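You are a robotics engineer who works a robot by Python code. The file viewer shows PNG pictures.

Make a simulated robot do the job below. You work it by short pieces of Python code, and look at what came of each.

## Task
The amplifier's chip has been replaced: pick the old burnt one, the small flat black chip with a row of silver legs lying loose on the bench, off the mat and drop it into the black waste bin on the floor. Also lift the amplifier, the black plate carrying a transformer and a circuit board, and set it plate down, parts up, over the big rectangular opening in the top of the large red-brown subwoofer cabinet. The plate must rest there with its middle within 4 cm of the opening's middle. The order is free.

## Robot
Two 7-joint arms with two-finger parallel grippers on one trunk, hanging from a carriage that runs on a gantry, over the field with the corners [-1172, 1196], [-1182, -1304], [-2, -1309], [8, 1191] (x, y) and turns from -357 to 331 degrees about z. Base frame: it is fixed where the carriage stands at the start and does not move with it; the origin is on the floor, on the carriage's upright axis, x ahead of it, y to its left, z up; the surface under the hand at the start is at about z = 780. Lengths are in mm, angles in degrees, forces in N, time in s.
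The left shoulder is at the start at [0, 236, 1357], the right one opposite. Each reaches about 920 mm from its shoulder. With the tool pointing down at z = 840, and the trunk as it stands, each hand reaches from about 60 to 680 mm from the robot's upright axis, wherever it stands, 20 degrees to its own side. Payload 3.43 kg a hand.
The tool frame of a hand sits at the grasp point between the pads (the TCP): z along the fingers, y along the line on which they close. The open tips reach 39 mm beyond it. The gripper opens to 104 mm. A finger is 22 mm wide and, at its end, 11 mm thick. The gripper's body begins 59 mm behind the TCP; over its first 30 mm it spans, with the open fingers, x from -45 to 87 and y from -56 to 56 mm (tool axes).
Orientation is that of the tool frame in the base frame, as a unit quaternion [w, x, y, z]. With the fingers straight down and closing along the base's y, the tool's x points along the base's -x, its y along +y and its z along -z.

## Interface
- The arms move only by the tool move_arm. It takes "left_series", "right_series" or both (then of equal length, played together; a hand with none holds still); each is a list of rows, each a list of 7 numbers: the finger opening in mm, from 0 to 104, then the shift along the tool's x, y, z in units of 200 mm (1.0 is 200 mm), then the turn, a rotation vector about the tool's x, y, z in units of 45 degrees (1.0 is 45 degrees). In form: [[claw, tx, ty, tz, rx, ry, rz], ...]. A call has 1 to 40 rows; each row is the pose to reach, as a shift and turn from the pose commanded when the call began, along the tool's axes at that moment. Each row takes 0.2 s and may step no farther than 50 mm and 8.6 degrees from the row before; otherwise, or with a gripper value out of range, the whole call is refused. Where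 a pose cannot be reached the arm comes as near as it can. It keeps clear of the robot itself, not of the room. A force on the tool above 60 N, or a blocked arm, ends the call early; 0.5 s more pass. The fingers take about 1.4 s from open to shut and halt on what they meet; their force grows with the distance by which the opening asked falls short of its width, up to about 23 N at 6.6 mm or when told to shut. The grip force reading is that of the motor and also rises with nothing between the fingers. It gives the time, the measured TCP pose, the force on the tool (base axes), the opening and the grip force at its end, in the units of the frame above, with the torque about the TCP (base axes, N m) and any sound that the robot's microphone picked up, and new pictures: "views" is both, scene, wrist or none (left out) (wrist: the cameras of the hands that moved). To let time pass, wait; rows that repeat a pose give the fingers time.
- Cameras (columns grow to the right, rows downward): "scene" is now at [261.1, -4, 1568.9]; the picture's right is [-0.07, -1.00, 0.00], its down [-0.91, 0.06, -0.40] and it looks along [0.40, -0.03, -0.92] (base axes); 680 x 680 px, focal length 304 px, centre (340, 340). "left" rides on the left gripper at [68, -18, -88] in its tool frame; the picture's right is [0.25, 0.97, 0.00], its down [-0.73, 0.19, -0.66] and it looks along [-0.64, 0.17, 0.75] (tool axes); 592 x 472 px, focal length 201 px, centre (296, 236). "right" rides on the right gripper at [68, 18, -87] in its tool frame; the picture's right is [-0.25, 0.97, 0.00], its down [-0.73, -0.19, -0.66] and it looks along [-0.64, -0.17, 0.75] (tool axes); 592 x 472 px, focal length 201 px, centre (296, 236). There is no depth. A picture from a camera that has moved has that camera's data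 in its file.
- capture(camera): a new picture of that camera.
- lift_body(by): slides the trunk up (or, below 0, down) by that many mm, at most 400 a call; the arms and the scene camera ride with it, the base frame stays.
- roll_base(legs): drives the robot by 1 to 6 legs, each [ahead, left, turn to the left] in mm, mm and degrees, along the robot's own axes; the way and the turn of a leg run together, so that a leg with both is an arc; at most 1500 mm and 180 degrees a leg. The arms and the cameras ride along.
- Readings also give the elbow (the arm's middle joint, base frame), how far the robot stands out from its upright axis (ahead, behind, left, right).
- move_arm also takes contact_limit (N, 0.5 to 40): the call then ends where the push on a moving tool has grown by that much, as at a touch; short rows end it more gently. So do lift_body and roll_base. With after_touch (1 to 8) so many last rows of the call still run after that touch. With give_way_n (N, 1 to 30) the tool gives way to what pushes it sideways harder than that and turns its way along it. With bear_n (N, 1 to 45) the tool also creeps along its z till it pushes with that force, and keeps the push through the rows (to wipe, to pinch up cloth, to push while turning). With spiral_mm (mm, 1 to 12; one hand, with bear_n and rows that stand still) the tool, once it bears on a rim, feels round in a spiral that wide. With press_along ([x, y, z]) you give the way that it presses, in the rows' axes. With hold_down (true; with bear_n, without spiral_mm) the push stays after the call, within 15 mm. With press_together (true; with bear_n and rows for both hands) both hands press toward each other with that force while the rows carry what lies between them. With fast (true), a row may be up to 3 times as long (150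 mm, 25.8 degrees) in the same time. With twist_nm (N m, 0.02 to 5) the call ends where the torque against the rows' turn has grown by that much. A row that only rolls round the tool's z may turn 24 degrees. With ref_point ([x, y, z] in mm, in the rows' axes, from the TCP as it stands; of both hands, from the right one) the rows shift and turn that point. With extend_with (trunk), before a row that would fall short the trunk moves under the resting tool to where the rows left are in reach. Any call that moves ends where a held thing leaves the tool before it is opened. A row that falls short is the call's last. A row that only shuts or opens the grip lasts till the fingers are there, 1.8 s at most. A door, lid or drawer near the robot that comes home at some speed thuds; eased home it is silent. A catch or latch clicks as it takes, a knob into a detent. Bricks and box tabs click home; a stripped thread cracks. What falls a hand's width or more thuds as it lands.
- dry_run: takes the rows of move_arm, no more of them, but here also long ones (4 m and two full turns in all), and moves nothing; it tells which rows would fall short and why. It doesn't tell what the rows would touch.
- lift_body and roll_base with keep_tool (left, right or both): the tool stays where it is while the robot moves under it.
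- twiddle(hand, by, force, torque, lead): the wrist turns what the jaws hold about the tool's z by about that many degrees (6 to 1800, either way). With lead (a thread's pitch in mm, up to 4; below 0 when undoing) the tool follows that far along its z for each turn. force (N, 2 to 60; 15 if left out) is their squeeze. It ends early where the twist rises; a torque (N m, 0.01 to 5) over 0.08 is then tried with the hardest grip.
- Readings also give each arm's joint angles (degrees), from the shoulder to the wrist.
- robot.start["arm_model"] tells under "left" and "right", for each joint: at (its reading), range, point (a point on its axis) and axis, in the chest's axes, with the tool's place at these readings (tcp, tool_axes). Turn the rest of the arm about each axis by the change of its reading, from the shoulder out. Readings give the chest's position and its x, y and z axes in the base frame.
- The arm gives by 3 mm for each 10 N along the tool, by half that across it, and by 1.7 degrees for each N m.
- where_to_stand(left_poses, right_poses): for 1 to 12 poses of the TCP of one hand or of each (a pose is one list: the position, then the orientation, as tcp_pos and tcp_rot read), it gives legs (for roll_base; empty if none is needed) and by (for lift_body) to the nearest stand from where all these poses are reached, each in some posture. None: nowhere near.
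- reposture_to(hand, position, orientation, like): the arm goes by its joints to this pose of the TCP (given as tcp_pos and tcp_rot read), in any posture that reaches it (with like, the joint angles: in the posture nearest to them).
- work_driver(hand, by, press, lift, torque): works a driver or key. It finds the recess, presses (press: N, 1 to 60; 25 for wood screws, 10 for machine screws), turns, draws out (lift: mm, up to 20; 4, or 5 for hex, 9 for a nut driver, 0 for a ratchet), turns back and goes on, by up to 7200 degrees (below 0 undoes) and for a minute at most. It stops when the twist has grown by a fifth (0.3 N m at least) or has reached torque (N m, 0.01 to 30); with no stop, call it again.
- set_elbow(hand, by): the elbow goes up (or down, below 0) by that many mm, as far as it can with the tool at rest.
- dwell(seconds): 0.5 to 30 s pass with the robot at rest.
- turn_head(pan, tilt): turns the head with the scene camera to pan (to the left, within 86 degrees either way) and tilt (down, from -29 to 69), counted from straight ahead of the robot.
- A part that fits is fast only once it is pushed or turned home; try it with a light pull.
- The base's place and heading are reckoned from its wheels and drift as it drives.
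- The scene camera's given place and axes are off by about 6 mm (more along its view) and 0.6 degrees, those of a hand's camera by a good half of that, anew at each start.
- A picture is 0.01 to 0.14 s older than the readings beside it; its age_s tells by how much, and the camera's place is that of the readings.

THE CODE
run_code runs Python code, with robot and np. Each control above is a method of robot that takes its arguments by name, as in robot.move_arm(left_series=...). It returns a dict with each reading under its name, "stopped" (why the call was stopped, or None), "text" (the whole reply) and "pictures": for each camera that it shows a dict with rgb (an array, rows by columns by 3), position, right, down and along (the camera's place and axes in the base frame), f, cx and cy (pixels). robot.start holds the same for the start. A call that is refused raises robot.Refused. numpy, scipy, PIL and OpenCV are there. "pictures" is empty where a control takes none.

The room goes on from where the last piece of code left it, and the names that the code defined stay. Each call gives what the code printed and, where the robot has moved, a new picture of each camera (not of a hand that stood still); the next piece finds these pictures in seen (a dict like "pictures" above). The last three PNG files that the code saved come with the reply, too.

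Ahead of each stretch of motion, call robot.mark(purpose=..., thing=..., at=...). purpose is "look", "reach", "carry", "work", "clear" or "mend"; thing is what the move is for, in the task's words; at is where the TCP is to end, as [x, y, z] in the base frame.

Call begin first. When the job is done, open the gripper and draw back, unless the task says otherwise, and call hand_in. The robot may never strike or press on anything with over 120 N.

Request:
begin()

```text
The code runs in /workdir/runs/start0.
time_s: 0.0
left_tcp_pos: [598.9, 314.7, 1117.5]
left_tcp_rot: [0.0, -0.001, 1.0, 0.001]
left_wrist_force: [-0.7, 0.2, -0.1]
left_ft_torque: [0.0, 0.02, 0.02]
left_grip_width: 104.1
left_grip_force: 0.1
left_joint angles: [7.5, 34.8, 29.4, 53.8, 105.8, 163.9, 98.3]
left_elbow: [249.9, 266.9, 1186.8]
right_tcp_pos: [601.8, -275.3, 1177.5]
right_tcp_rot: [0.0, 0.0, 1.0, 0.0]
right_wrist_force: [0.3, -0.6, 1.3]
right_ft_torque: [0.02, 0.03, 0.0]
right_grip_width: 104.0
right_grip_force: 0.1
right_joint angles: [3.8, 33.4, 52.6, 32.1, 105.8, 163.9, 102.0]
right_elbow: [251.7, -251.8, 1249.4]
trunk travel left (down, up): [-450.0, 190.0]
robot x, y, heading: [2.5, -0.3, 0.1]
stands out: [657.0, 94.0, 381.0, 342.0]
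chest position: [1.0, 0.4, 1356.3]
chest axes: [[1.0, 0.0, 0.0], [0.0, 1.0, 0.0], [0.0, 0.0, 1.0]]
head pan, tilt: [-3.7, 66.4]
at 0 s; pictures: scene, right, left
```

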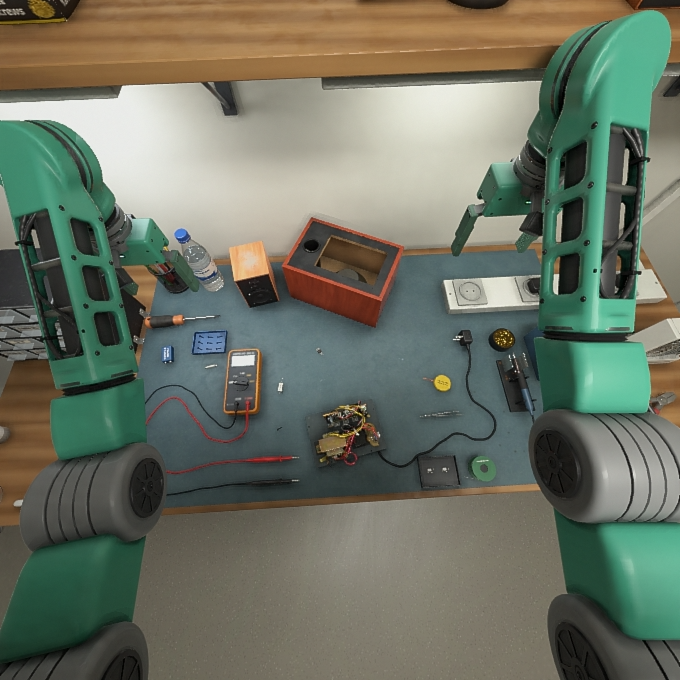

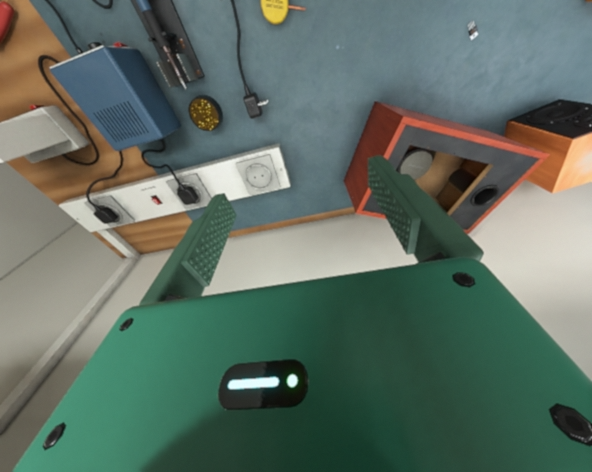

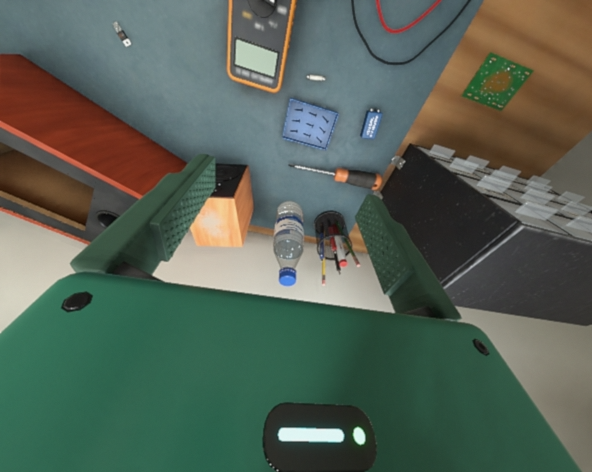

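```python
from PIL import Image
import cv2, os
print(robot.start.keys())
P=robot.start['pictures']
for k,v in P.items(): print(k,{a:(b if a!='rgb' else b.shape) for a,b in v.items()})
def crop(p,x0,y0,x1,y1,s,name):
    im=Image.fromarray(np.asarray(p['rgb']).astype(np.uint8)).crop((x0,y0,x1,y1)).resize(((x1-x0)*s,(y1-y0)*s),Image.BICUBIC); im.save(name)
crop(P['scene'],260,300,480,500,5,'a.png')
crop(P['scene'],220,190,420,350,5,'b.png')
crop(P['scene'],130,300,330,500,5,'c.png')
print(robot.start['arm_model'])
```

```text
dict_keys(['stopped', 'text', 'time_s', 'left_tcp_pos', 'left_tcp_rot', 'left_wrist_force', 'left_ft_torque', 'left_grip_width', 'left_grip_force', 'left_joint angles', 'left_elbow', 'right_tcp_pos', 'right_tcp_rot', 'right_wrist_force', 'right_ft_torque', 'right_grip_width', 'right_grip_force', 'right_joint angles', 'right_elbow', 'trunk travel left (down, up)', 'robot x, y, heading', 'stands out', 'chest position', 'chest axes', 'head pan, tilt', 'pictures', 'arm_model'])
scene {'position': array([ 261.1,   -4. , 1568.9]), 'right': array([-0.0654, -0.9979,  0.    ]), 'down': array([-0.9143,  0.0599, -0.4005]), 'along': array([ 0.3996, -0.0262, -0.9163]), 'f': 304.3, 'cx': 340.0, 'cy': 340.0, 'age_s': 0.131, 'rgb': (680, 680, 3)}
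right {'position': array([ 533.3, -256.7, 1264. ]), 'right': array([ 0.2532,  0.9674, -0.0011]), 'down': array([ 0.7298, -0.1902,  0.6565]), 'along': array([ 0.635 , -0.167 , -0.7542]), 'f': 201.2, 'cx': 296.0, 'cy': 236.0, 'age_s': 0.132, 'rgb': (472, 592, 3)}
left {'position': array([ 531. ,  295.6, 1203.5]), 'right': array([-0.2532,  0.9674,  0.0011]), 'down': array([0.7299, 0.1903, 0.6566]), 'along': array([ 0.635 ,  0.1671, -0.7543]), 'f': 201.2, 'cx': 296.0, 'cy': 236.0, 'age_s': 0.134, 'rgb': (472, 592, 3)}
{'left': {'at': [7.52, 34.84, 29.35, 53.85, 105.82, 163.86, 98.3], 'range': [[-107.0, 107.0], [-66.0, 124.0], [-26.0, 95.0], [2.0, 147.0], [-164.0, 164.0], [-164.0, 164.0], [-172.0, 172.0]], 'point': [[0.0, 235.9, 102.8], [0.0, 235.9, 0.0], [91.6, 248.0, -132.7], [252.1, 269.2, -169.3], [375.0, 285.4, -145.8], [599.1, 315.0, -25.4], [599.1, 315.0, -95.4]], 'axis': [[0.0, 0.0, 1.0], [0.1309, -0.9914, 0.0], [0.1309, -0.9914, 0.0], [0.1309, -0.9914, 0.0], [-0.875, -0.1155, -0.4701], [-0.8568, 0.125, 0.5002], [0.0, 0.0, 1.0]], 'slides': [False, False, False, False, False, False, False], 'tcp': [599.1, 315.0, -239.9], 'tool_axes': [[-1.0, 0.0001, 0.0], [0.0001, 1.0, 0.0], [0.0, 0.0, -1.0]]}, 'right': {'at': [3.78, 33.35, 52.61, 32.08, 105.82, 163.87, 102.04], 'range': [[-107.0, 107.0], [-66.0, 124.0], [-26.0, 95.0], [2.0, 147.0], [-164.0, 164.0], [-164.0, 164.0], [-172.0, 172.0]], 'point': [[0.0, -235.9, 102.8], [0.0, -235.9, 0.0], [88.7, -241.8, -135.1], [252.3, -252.6, -109.0], [376.0, -260.8, -85.5], [601.6, -275.7, 34.9], [601.6, -275.7, -35.1]], 'axis': [[0.0, 0.0, -1.0], [-0.0659, -0.9978, 0.0], [-0.0659, -0.9978, 0.0], [-0.0659, -0.9978, 0.0], [0.8807, -0.0582, 0.4701], [0.8469, 0.1806, -0.5002], [0.0, 0.0, -1.0]], 'slides': [False, False, False, False, False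, False, False], 'tcp': [601.6, -275.7, -179.6], 'tool_axes': [[-1.0, 0.0, 0.0], [0.0, 1.0, 0.0], [0.0, 0.0, -1.0]]}}
at 0 s; pictures: a.png, b.png, c.png
```

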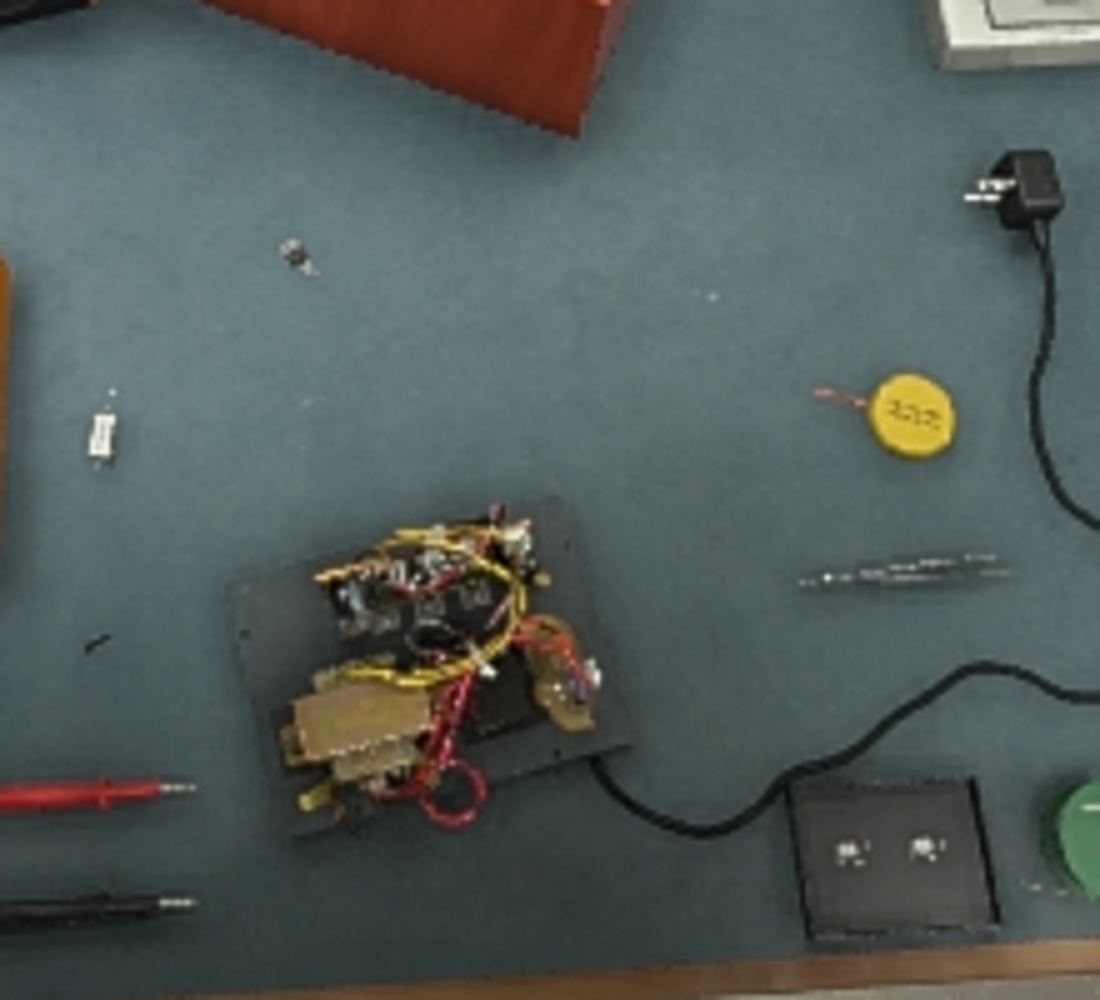

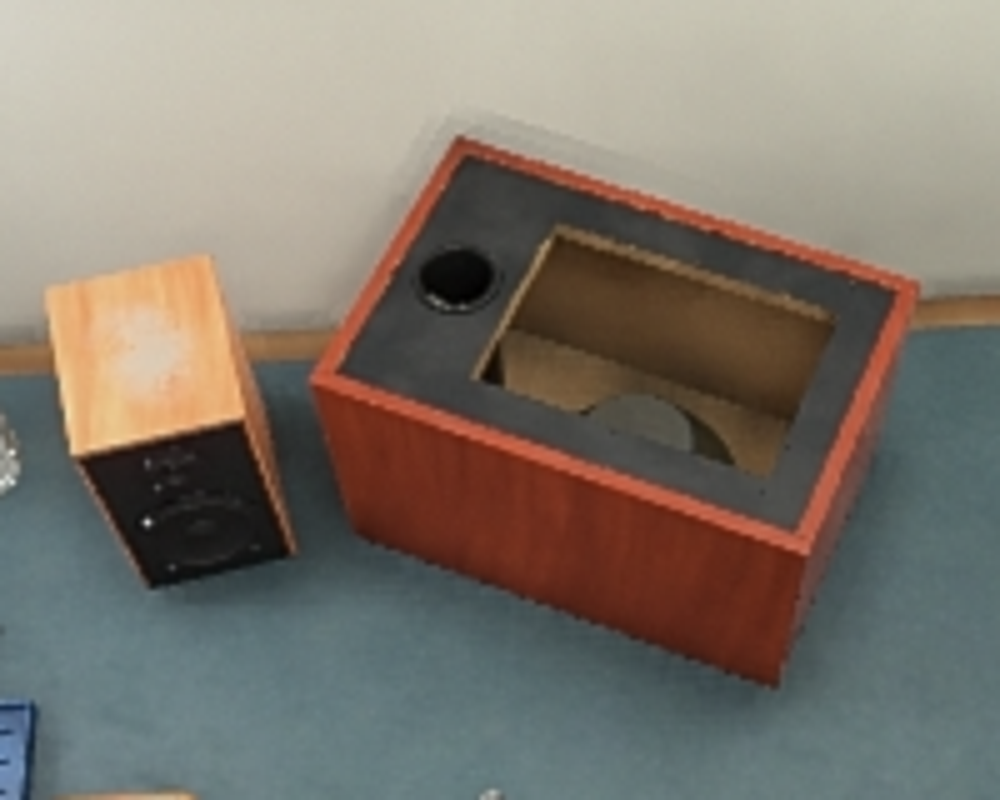

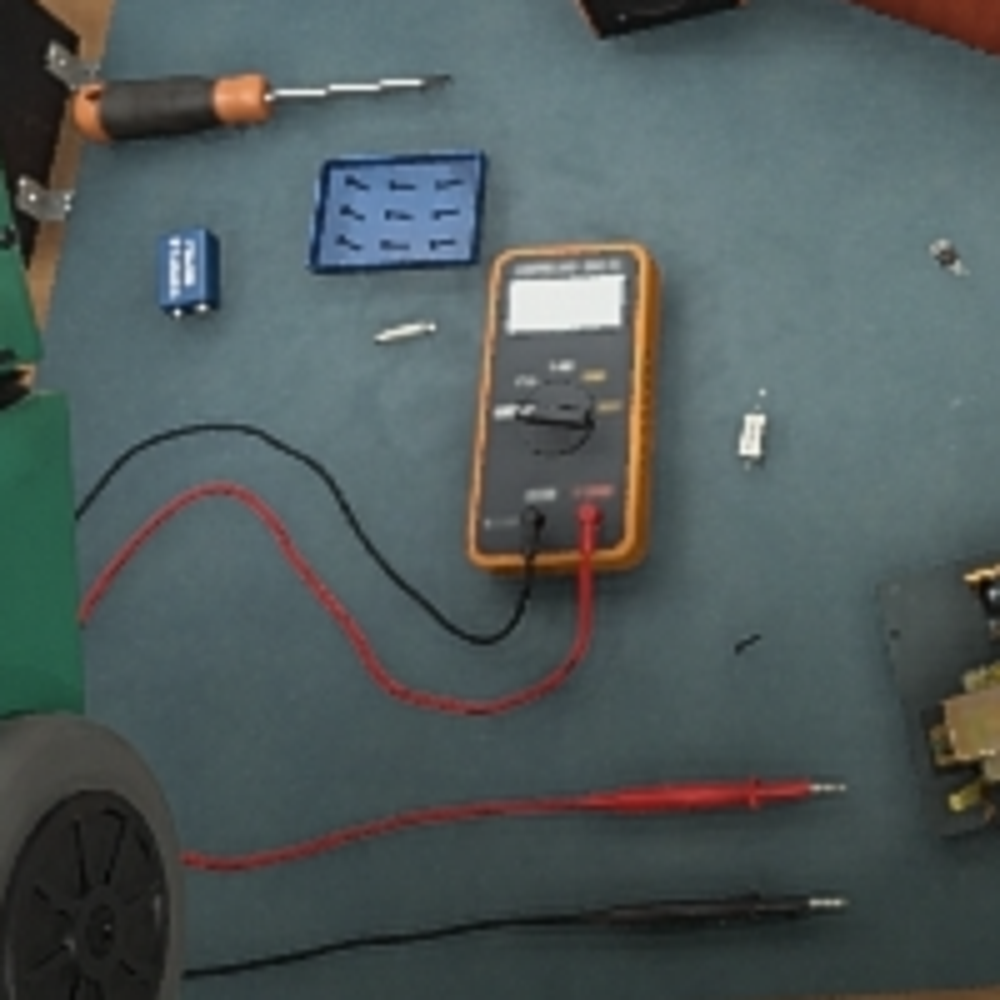

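```python
def ray(p,u,v):
    d=np.array(p['along'])+np.array(p['right'])*(u-p['cx'])/p['f']+np.array(p['down'])*(v-p['cy'])/p['f']
    return np.array(p['position'],float),d/np.linalg.norm(d)
def onz(p,u,v,z):
    o,d=ray(p,u,v); return o+d*(z-o[2])/d[2]
def proj(p,X):
    d=np.array(X,float)-p['position']; w=d@p['along']
    return np.array([p['cx']+p['f']*(d@p['right'])/w,p['cy']+p['f']*(d@p['down'])/w])
def tri(obs):
    A=np.zeros((3,3));b=np.zeros(3)
    for p,u,v in obs:
        o,d=ray(p,u,v);M=np.eye(3)-np.outer(d,d);A+=M;b+=M@o
    X=np.linalg.solve(A,b)
    return X,[np.round(proj(p,X)-[u,v],1) for p,u,v in obs]
np.set_printoptions(precision=1,suppress=True)
crop(P['left'],90,5,160,65,12,'a.png')
crop(P['right'],440,0,510,60,12,'b.png')
crop(P['right'],330,80,592,260,4,'c.png')
print(tri([(P['scene'],319.5,351.3),(P['left'],122,34),(P['right'],473,30)]))
for n,(u,v) in dict(chip=(319.5,351.3),a1=(305.5,416),a2=(372,399),a3=(387,449),a4=(318.5,468),cabb1=(291,296),cabb2=(376,327),plug=(465,338),cord=(379,452)).items(): print(n,onz(P['scene'],u,v,780))
```

```text
(array([570.1,  36.6, 784. ]), [array([-1.5,  1.1]), array([-2.2,  2. ]), array([-1.4,  0.2])])
chip [574.6  32.6 780. ]
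a1 [399.8  75.1 780. ]
a2 [432.1 -98.9 780. ]
a3 [ 307.3 -122.3  780. ]
a4 [275.4  46.5 780. ]
cabb1 [759.5 111.6 780. ]
cabb2 [ 639.2 -132.8  780. ]
plug [ 588.1 -380.9  780. ]
cord [ 301.7 -101.9  780. ]
at 0 s; pictures: a.png, b.png, c.png
```

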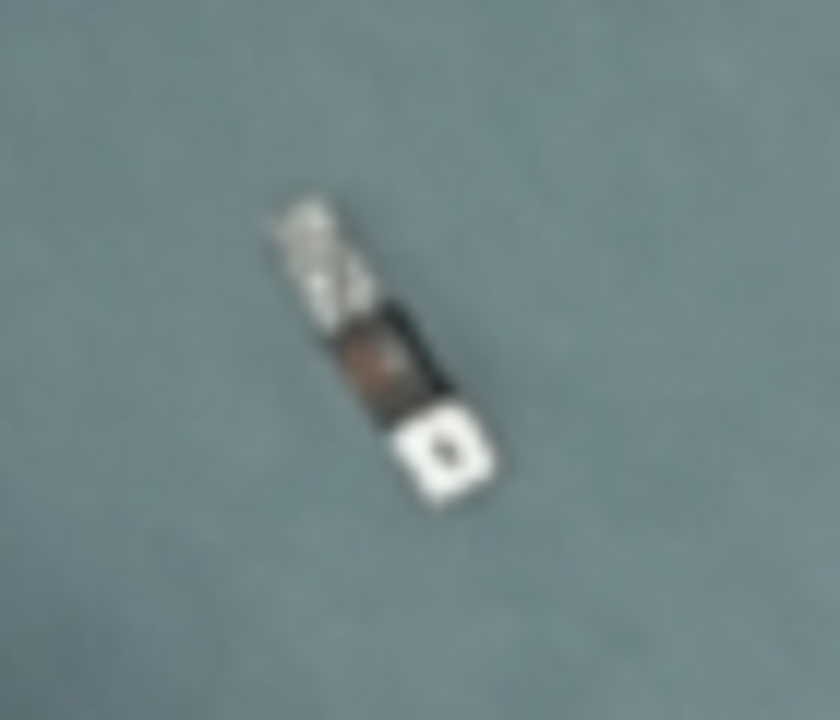

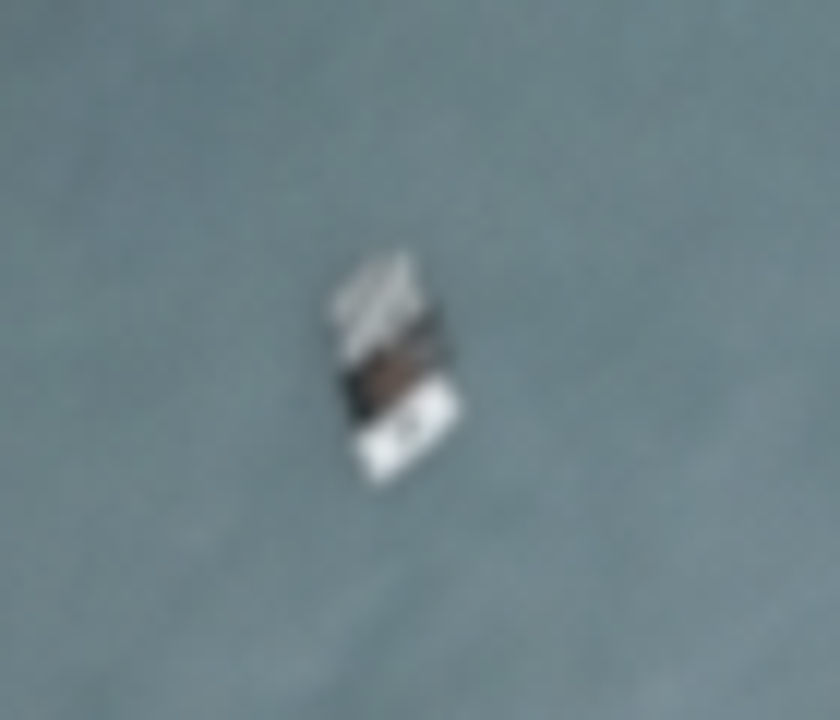

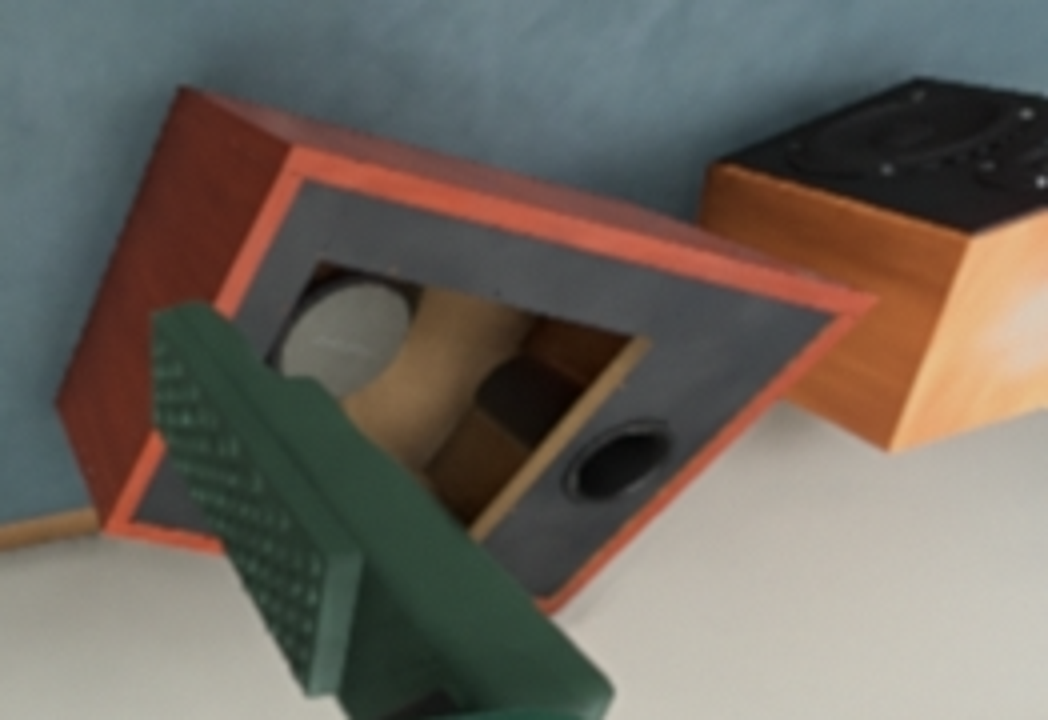

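```python
robot.mark(purpose="look",thing="black waste bin",at=[602,-275,1178])
r=robot.turn_head(pan=-75,tilt=60)
HR=r['pictures']['scene']
print(r['text'])
```

```text
time_s: 1.8
left_tcp_pos: [598.9, 314.7, 1117.5]
left_tcp_rot: [0.0, -0.001, 1.0, 0.001]
left_wrist_force: [-0.9, -0.4, 0.0]
left_ft_torque: [0.0, 0.01, 0.02]
left_grip_width: 104.1
left_grip_force: 0.1
left_joint angles: [7.5, 34.8, 29.4, 53.8, 105.8, 163.9, 98.3]
left_elbow: [249.9, 266.9, 1186.8]
right_tcp_pos: [601.8, -275.3, 1177.5]
right_tcp_rot: [0.0, 0.0, 1.0, 0.0]
right_wrist_force: [-0.1, -1.0, 0.3]
right_ft_torque: [-0.01, -0.01, -0.03]
right_grip_width: 104.0
right_grip_force: 0.1
right_joint angles: [3.8, 33.3, 52.6, 32.1, 105.8, 163.9, 102.0]
right_elbow: [251.7, -251.8, 1249.4]
trunk travel left (down, up): [-450.0, 190.0]
robot x, y, heading: [2.5, -0.3, 0.1]
stands out: [657.0, 94.0, 381.0, 342.0]
chest position: [1.0, 0.4, 1356.3]
chest axes: [[1.0, 0.0, 0.0], [0.0, 1.0, 0.0], [0.0, 0.0, 1.0]]
head pan, tilt: [-75.0, 60.0]
at 2 s; pictures: scene
```

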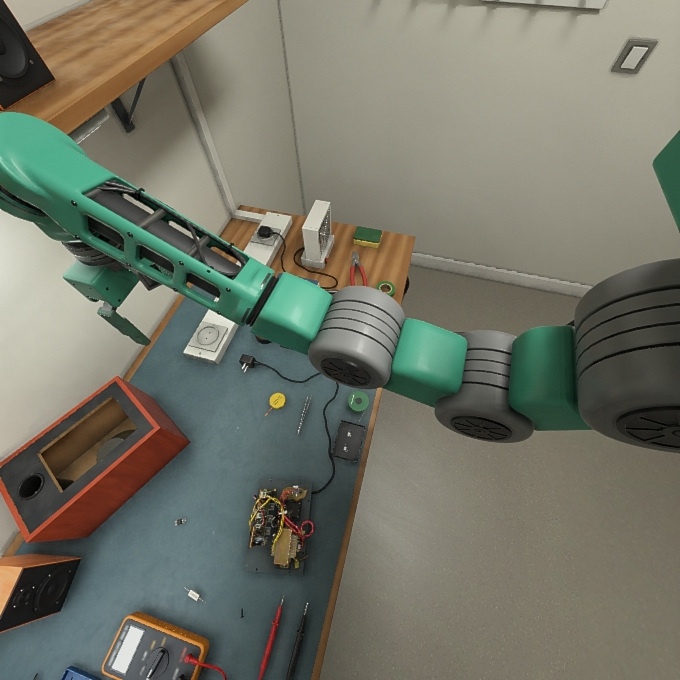

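```python
crop(HR,340,220,460,340,7,'a.png')
crop(HR,220,450,340,590,7,'b.png')
r=robot.turn_head(pan=75,tilt=60)
HL=r['pictures']['scene']
print(onz(HR,406,285,300),onz(HR,406,285,0),HR['position'],HL['position'])
```

```text
[  152.3 -1201.4   300. ] [  136.9 -1468.      0. ] [ 218.   -67.2 1576.1] [ 218.1   67.1 1576.1]
at 5 s; pictures: scene, a.png, b.png
```

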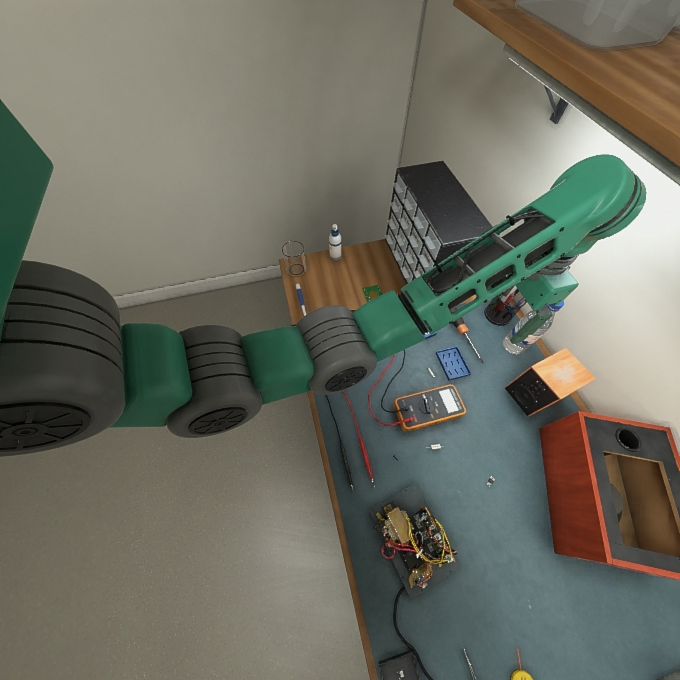

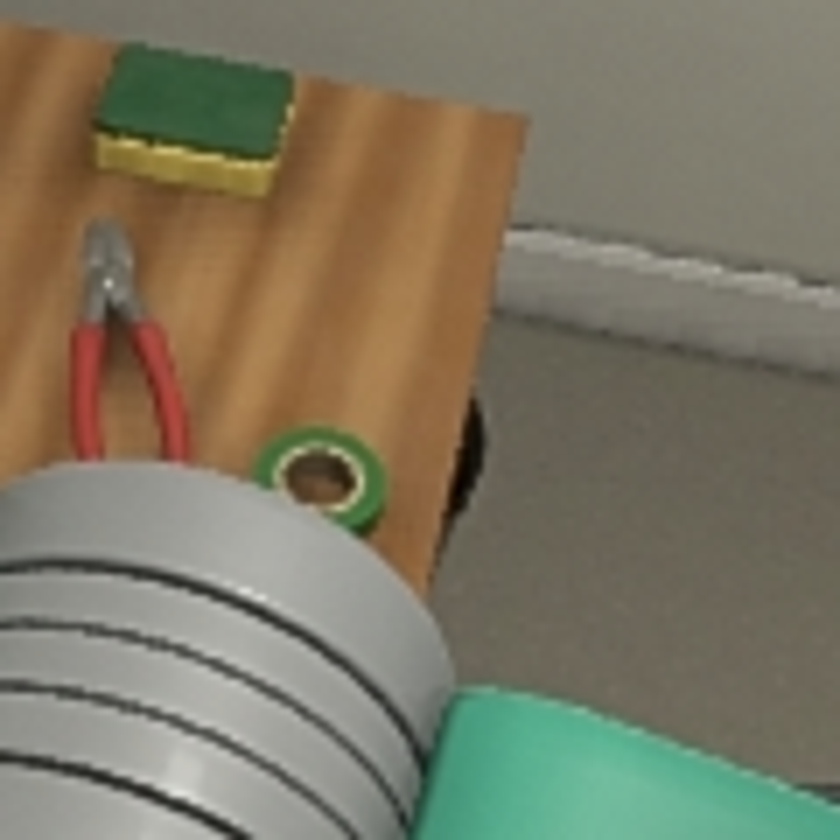

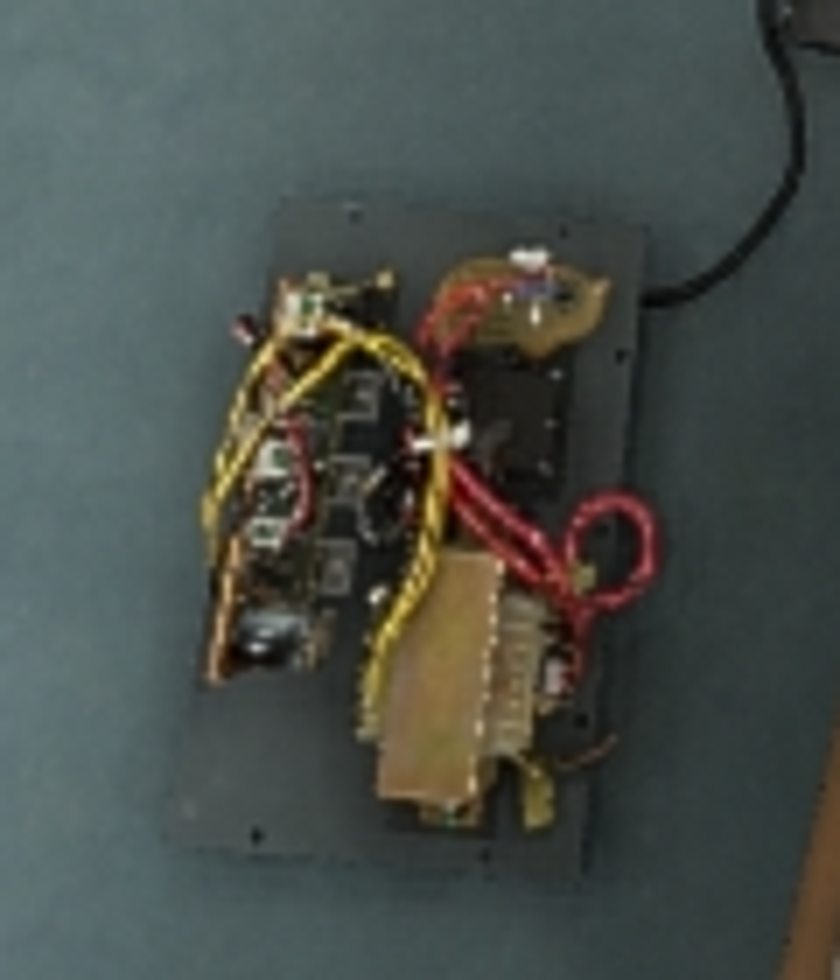

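```python
S0=P['scene']
def gcrop(p,x0,y0,x1,y1,s,name,step=10,gain=1.0,pts=None):
    a=np.asarray(p['rgb']).astype(np.float32)
    a=np.clip(255*(a/255)**(1/gain),0,255).astype(np.uint8)
    im=np.array(Image.fromarray(a).crop((x0,y0,x1,y1)).resize(((x1-x0)*s,(y1-y0)*s),Image.BICUBIC))
    H,W=im.shape[:2]
    for x in range((x0//step+1)*step,x1,step):
        X=int((x-x0)*s); cv2.line(im,(X,0),(X,8),(255,255,0),1); cv2.putText(im,str(x),(X-12,20),0,0.4,(255,255,0),1)
    for y in range((y0//step+1)*step,y1,step):
        Y=int((y-y0)*s); cv2.line(im,(0,Y),(8,Y),(255,255,0),1); cv2.putText(im,str(y),(10,Y+4),0,0.4,(255,255,0),1)
    if pts is not None:
        for X in pts:
            u,v=proj(p,X); cv2.drawMarker(im,(int((u-x0)*s),int((v-y0)*s)),(0,255,0),cv2.MARKER_CROSS,9,1)
    Image.fromarray(im).save(name)
def ortho(p,z,x0,x1,y0,y1,s,name,gain=1.0,step=50):
    xs=np.arange(x1,x0,-1/s); ys=np.arange(y1,y0,-1/s)
    Y,X=np.meshgrid(ys,xs)
    D=np.stack([X,Y,np.full_like(X,z)],-1)-p['position']
    w=D@p['along']; u=p['cx']+p['f']*(D@p['right'])/w-0.5; v=p['cy']+p['f']*(D@p['down'])/w-0.5
    a=np.asarray(p['rgb']).astype(np.float32); a=np.clip(255*(a/255)**(1/gain),0,255).astype(np.uint8)
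    im=cv2.remap(a,u.astype(np.float32),v.astype(np.float32),cv2.INTER_CUBIC)
    for x in range(int(np.ceil(x0/step)*step),int(x1),step):
        for y in range(int(np.ceil(y0/step)*step),int(y1),step):
            cv2.drawMarker(im,(int((y1-y)*s),int((x1-x)*s)),(0,255,255),cv2.MARKER_CROSS,5,1)
        cv2.putText(im,str(x),(2,int((x1-x)*s)+4),0,0.4,(255,255,0),1)
    for y in range(int(np.ceil(y0/step)*step),int(y1),step): cv2.putText(im,str(y),(int((y1-y)*s)-14,12),0,0.4,(255,255,0),1)
    Image.fromarray(im).save(name)
gcrop(S0,290,385,400,480,9,'a.png',gain=1.4)
gcrop(HL,360,480,470,605,8,'b.png',gain=1.4)
ortho(S0,780,150,950,-550,250,1.3,'c.png',gain=1.3)
```

```text
at 5 s; pictures: a.png, b.png, c.png
```

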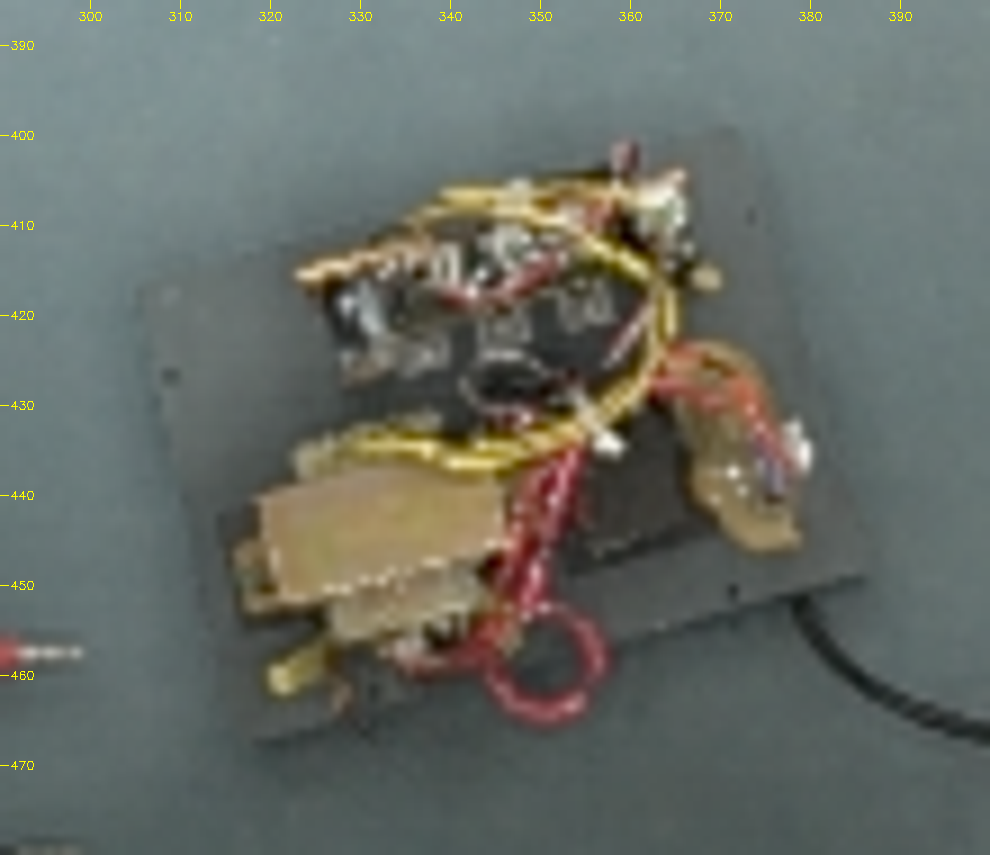

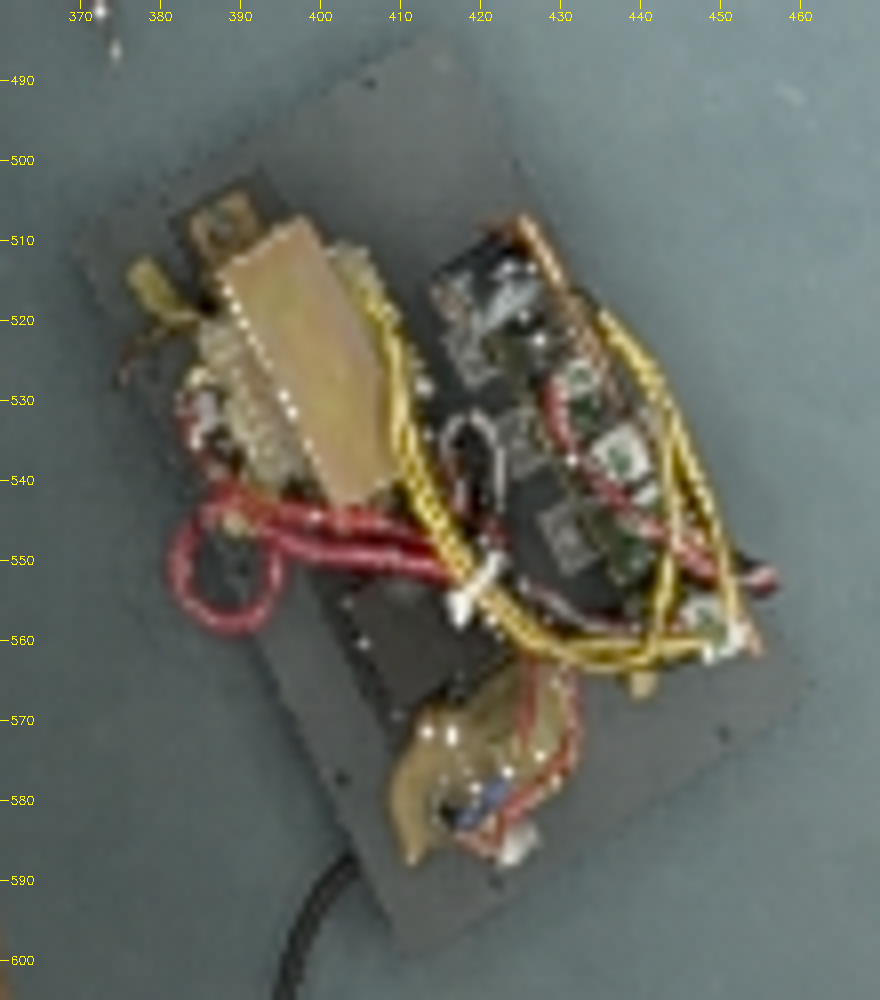

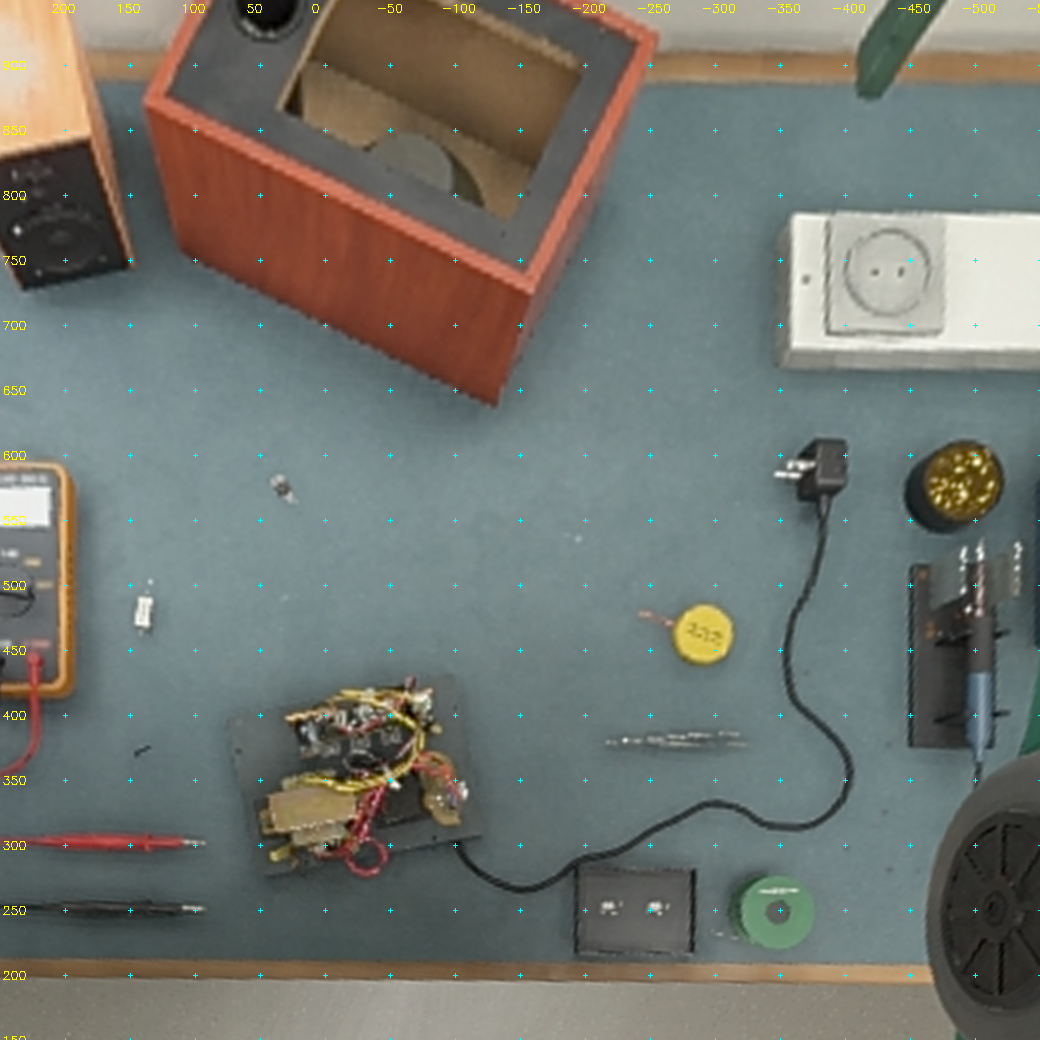

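```python
L0=P['left'];R0=P['right']
gcrop(HR,0,365,200,555,5,'a.png',gain=1.3)
gcrop(HL,520,395,680,595,5,'b.png',gain=1.3)
gcrop(S0,275,205,415,335,7,'c.png',gain=1.3)
```

```text
at 5 s; pictures: a.png, b.png, c.png
```

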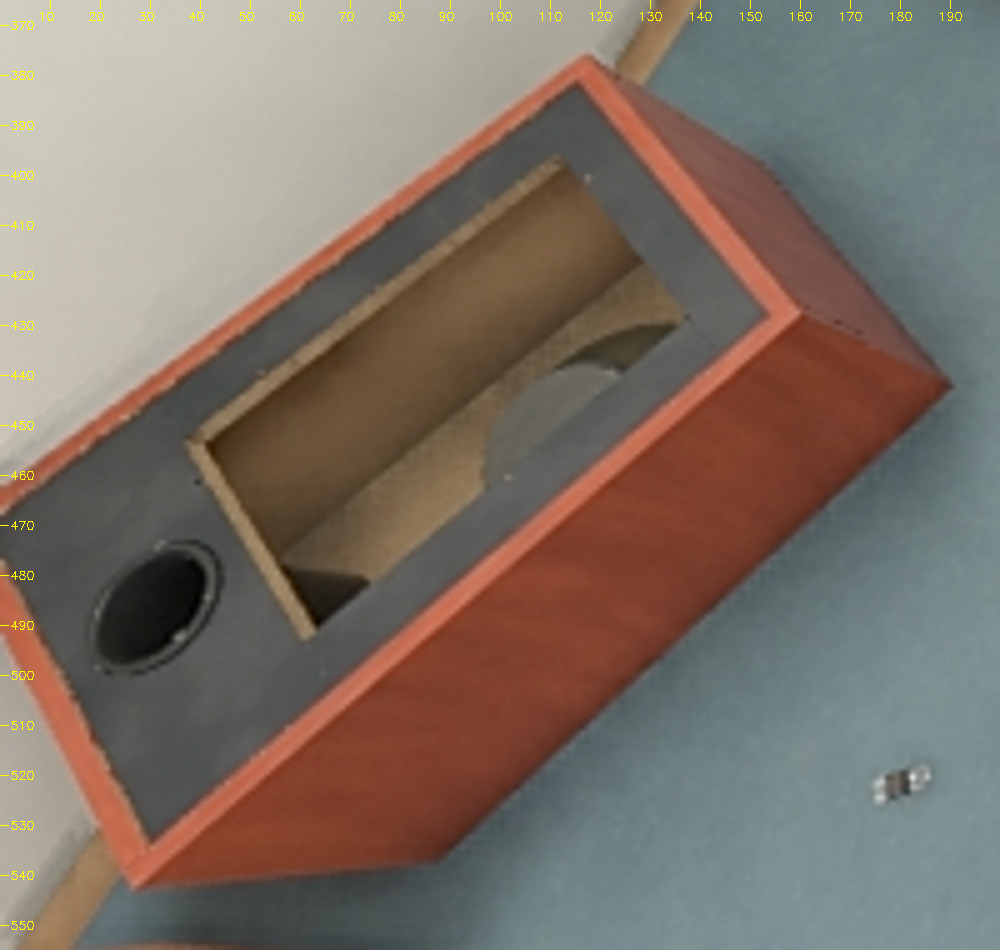

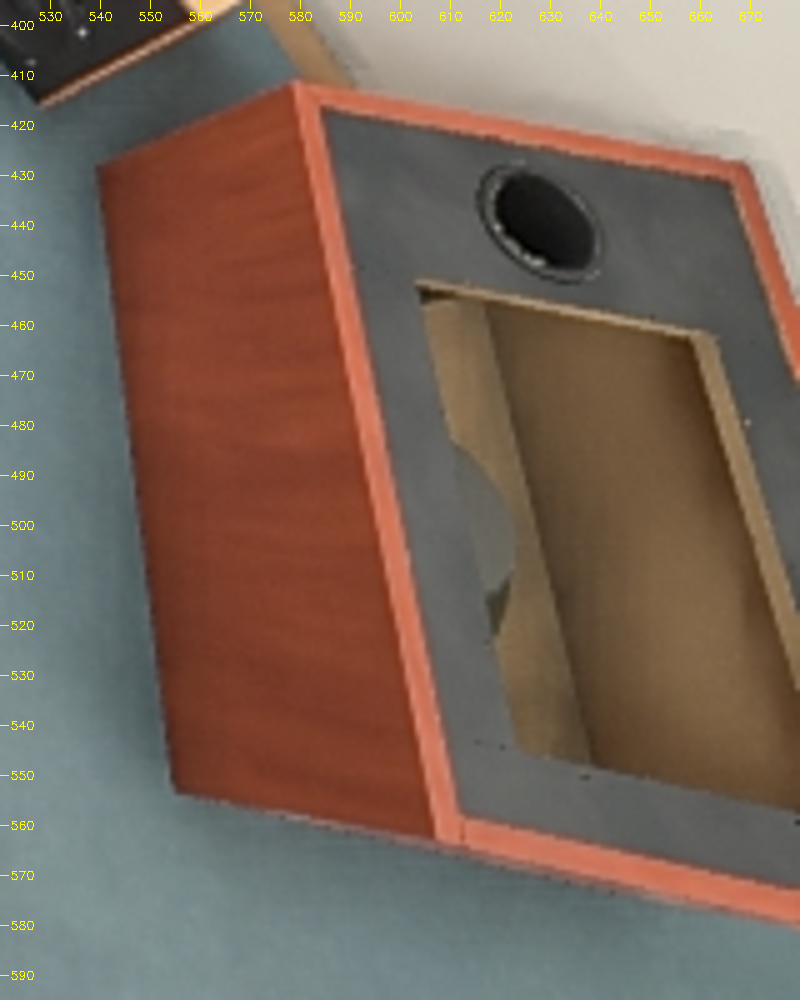

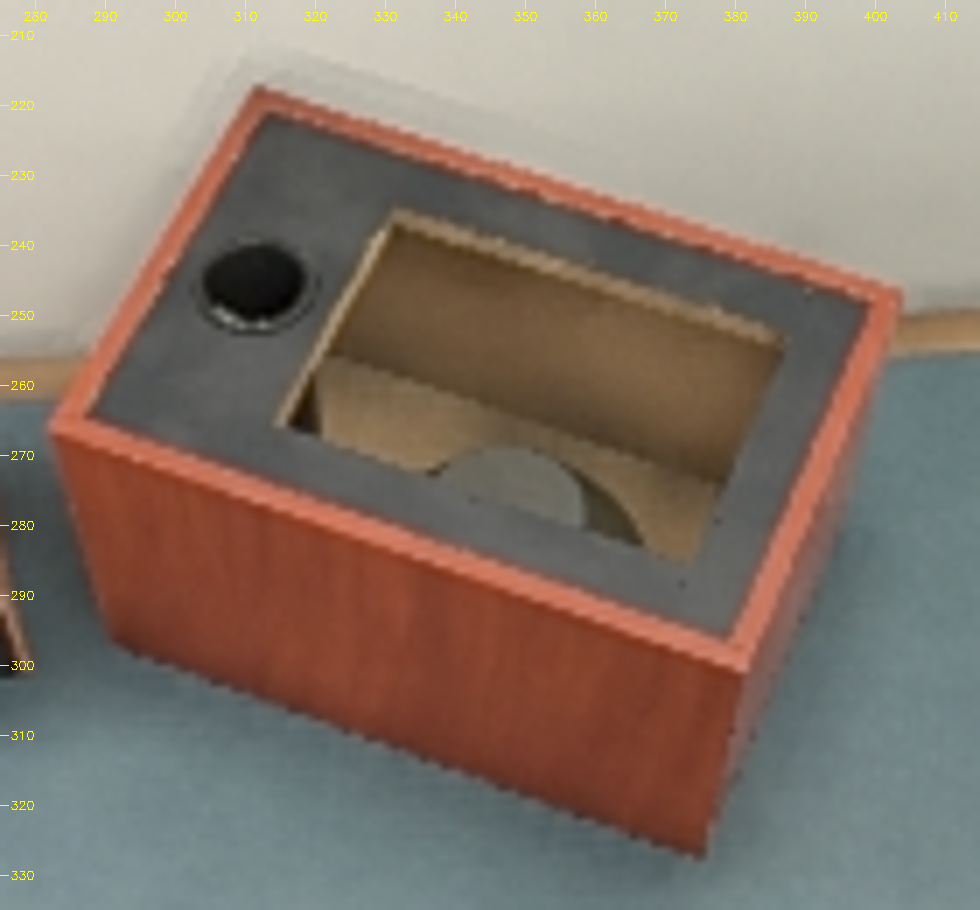

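```python
gcrop(L0,0,40,200,260,4,'a.png',gain=1.3)
gcrop(HR,235,465,325,585,8,'b.png',gain=1.4)
gcrop(R0,335,90,560,245,4,'c.png',gain=1.3)
```

```text
at 5 s; pictures: a.png, b.png, c.png
```

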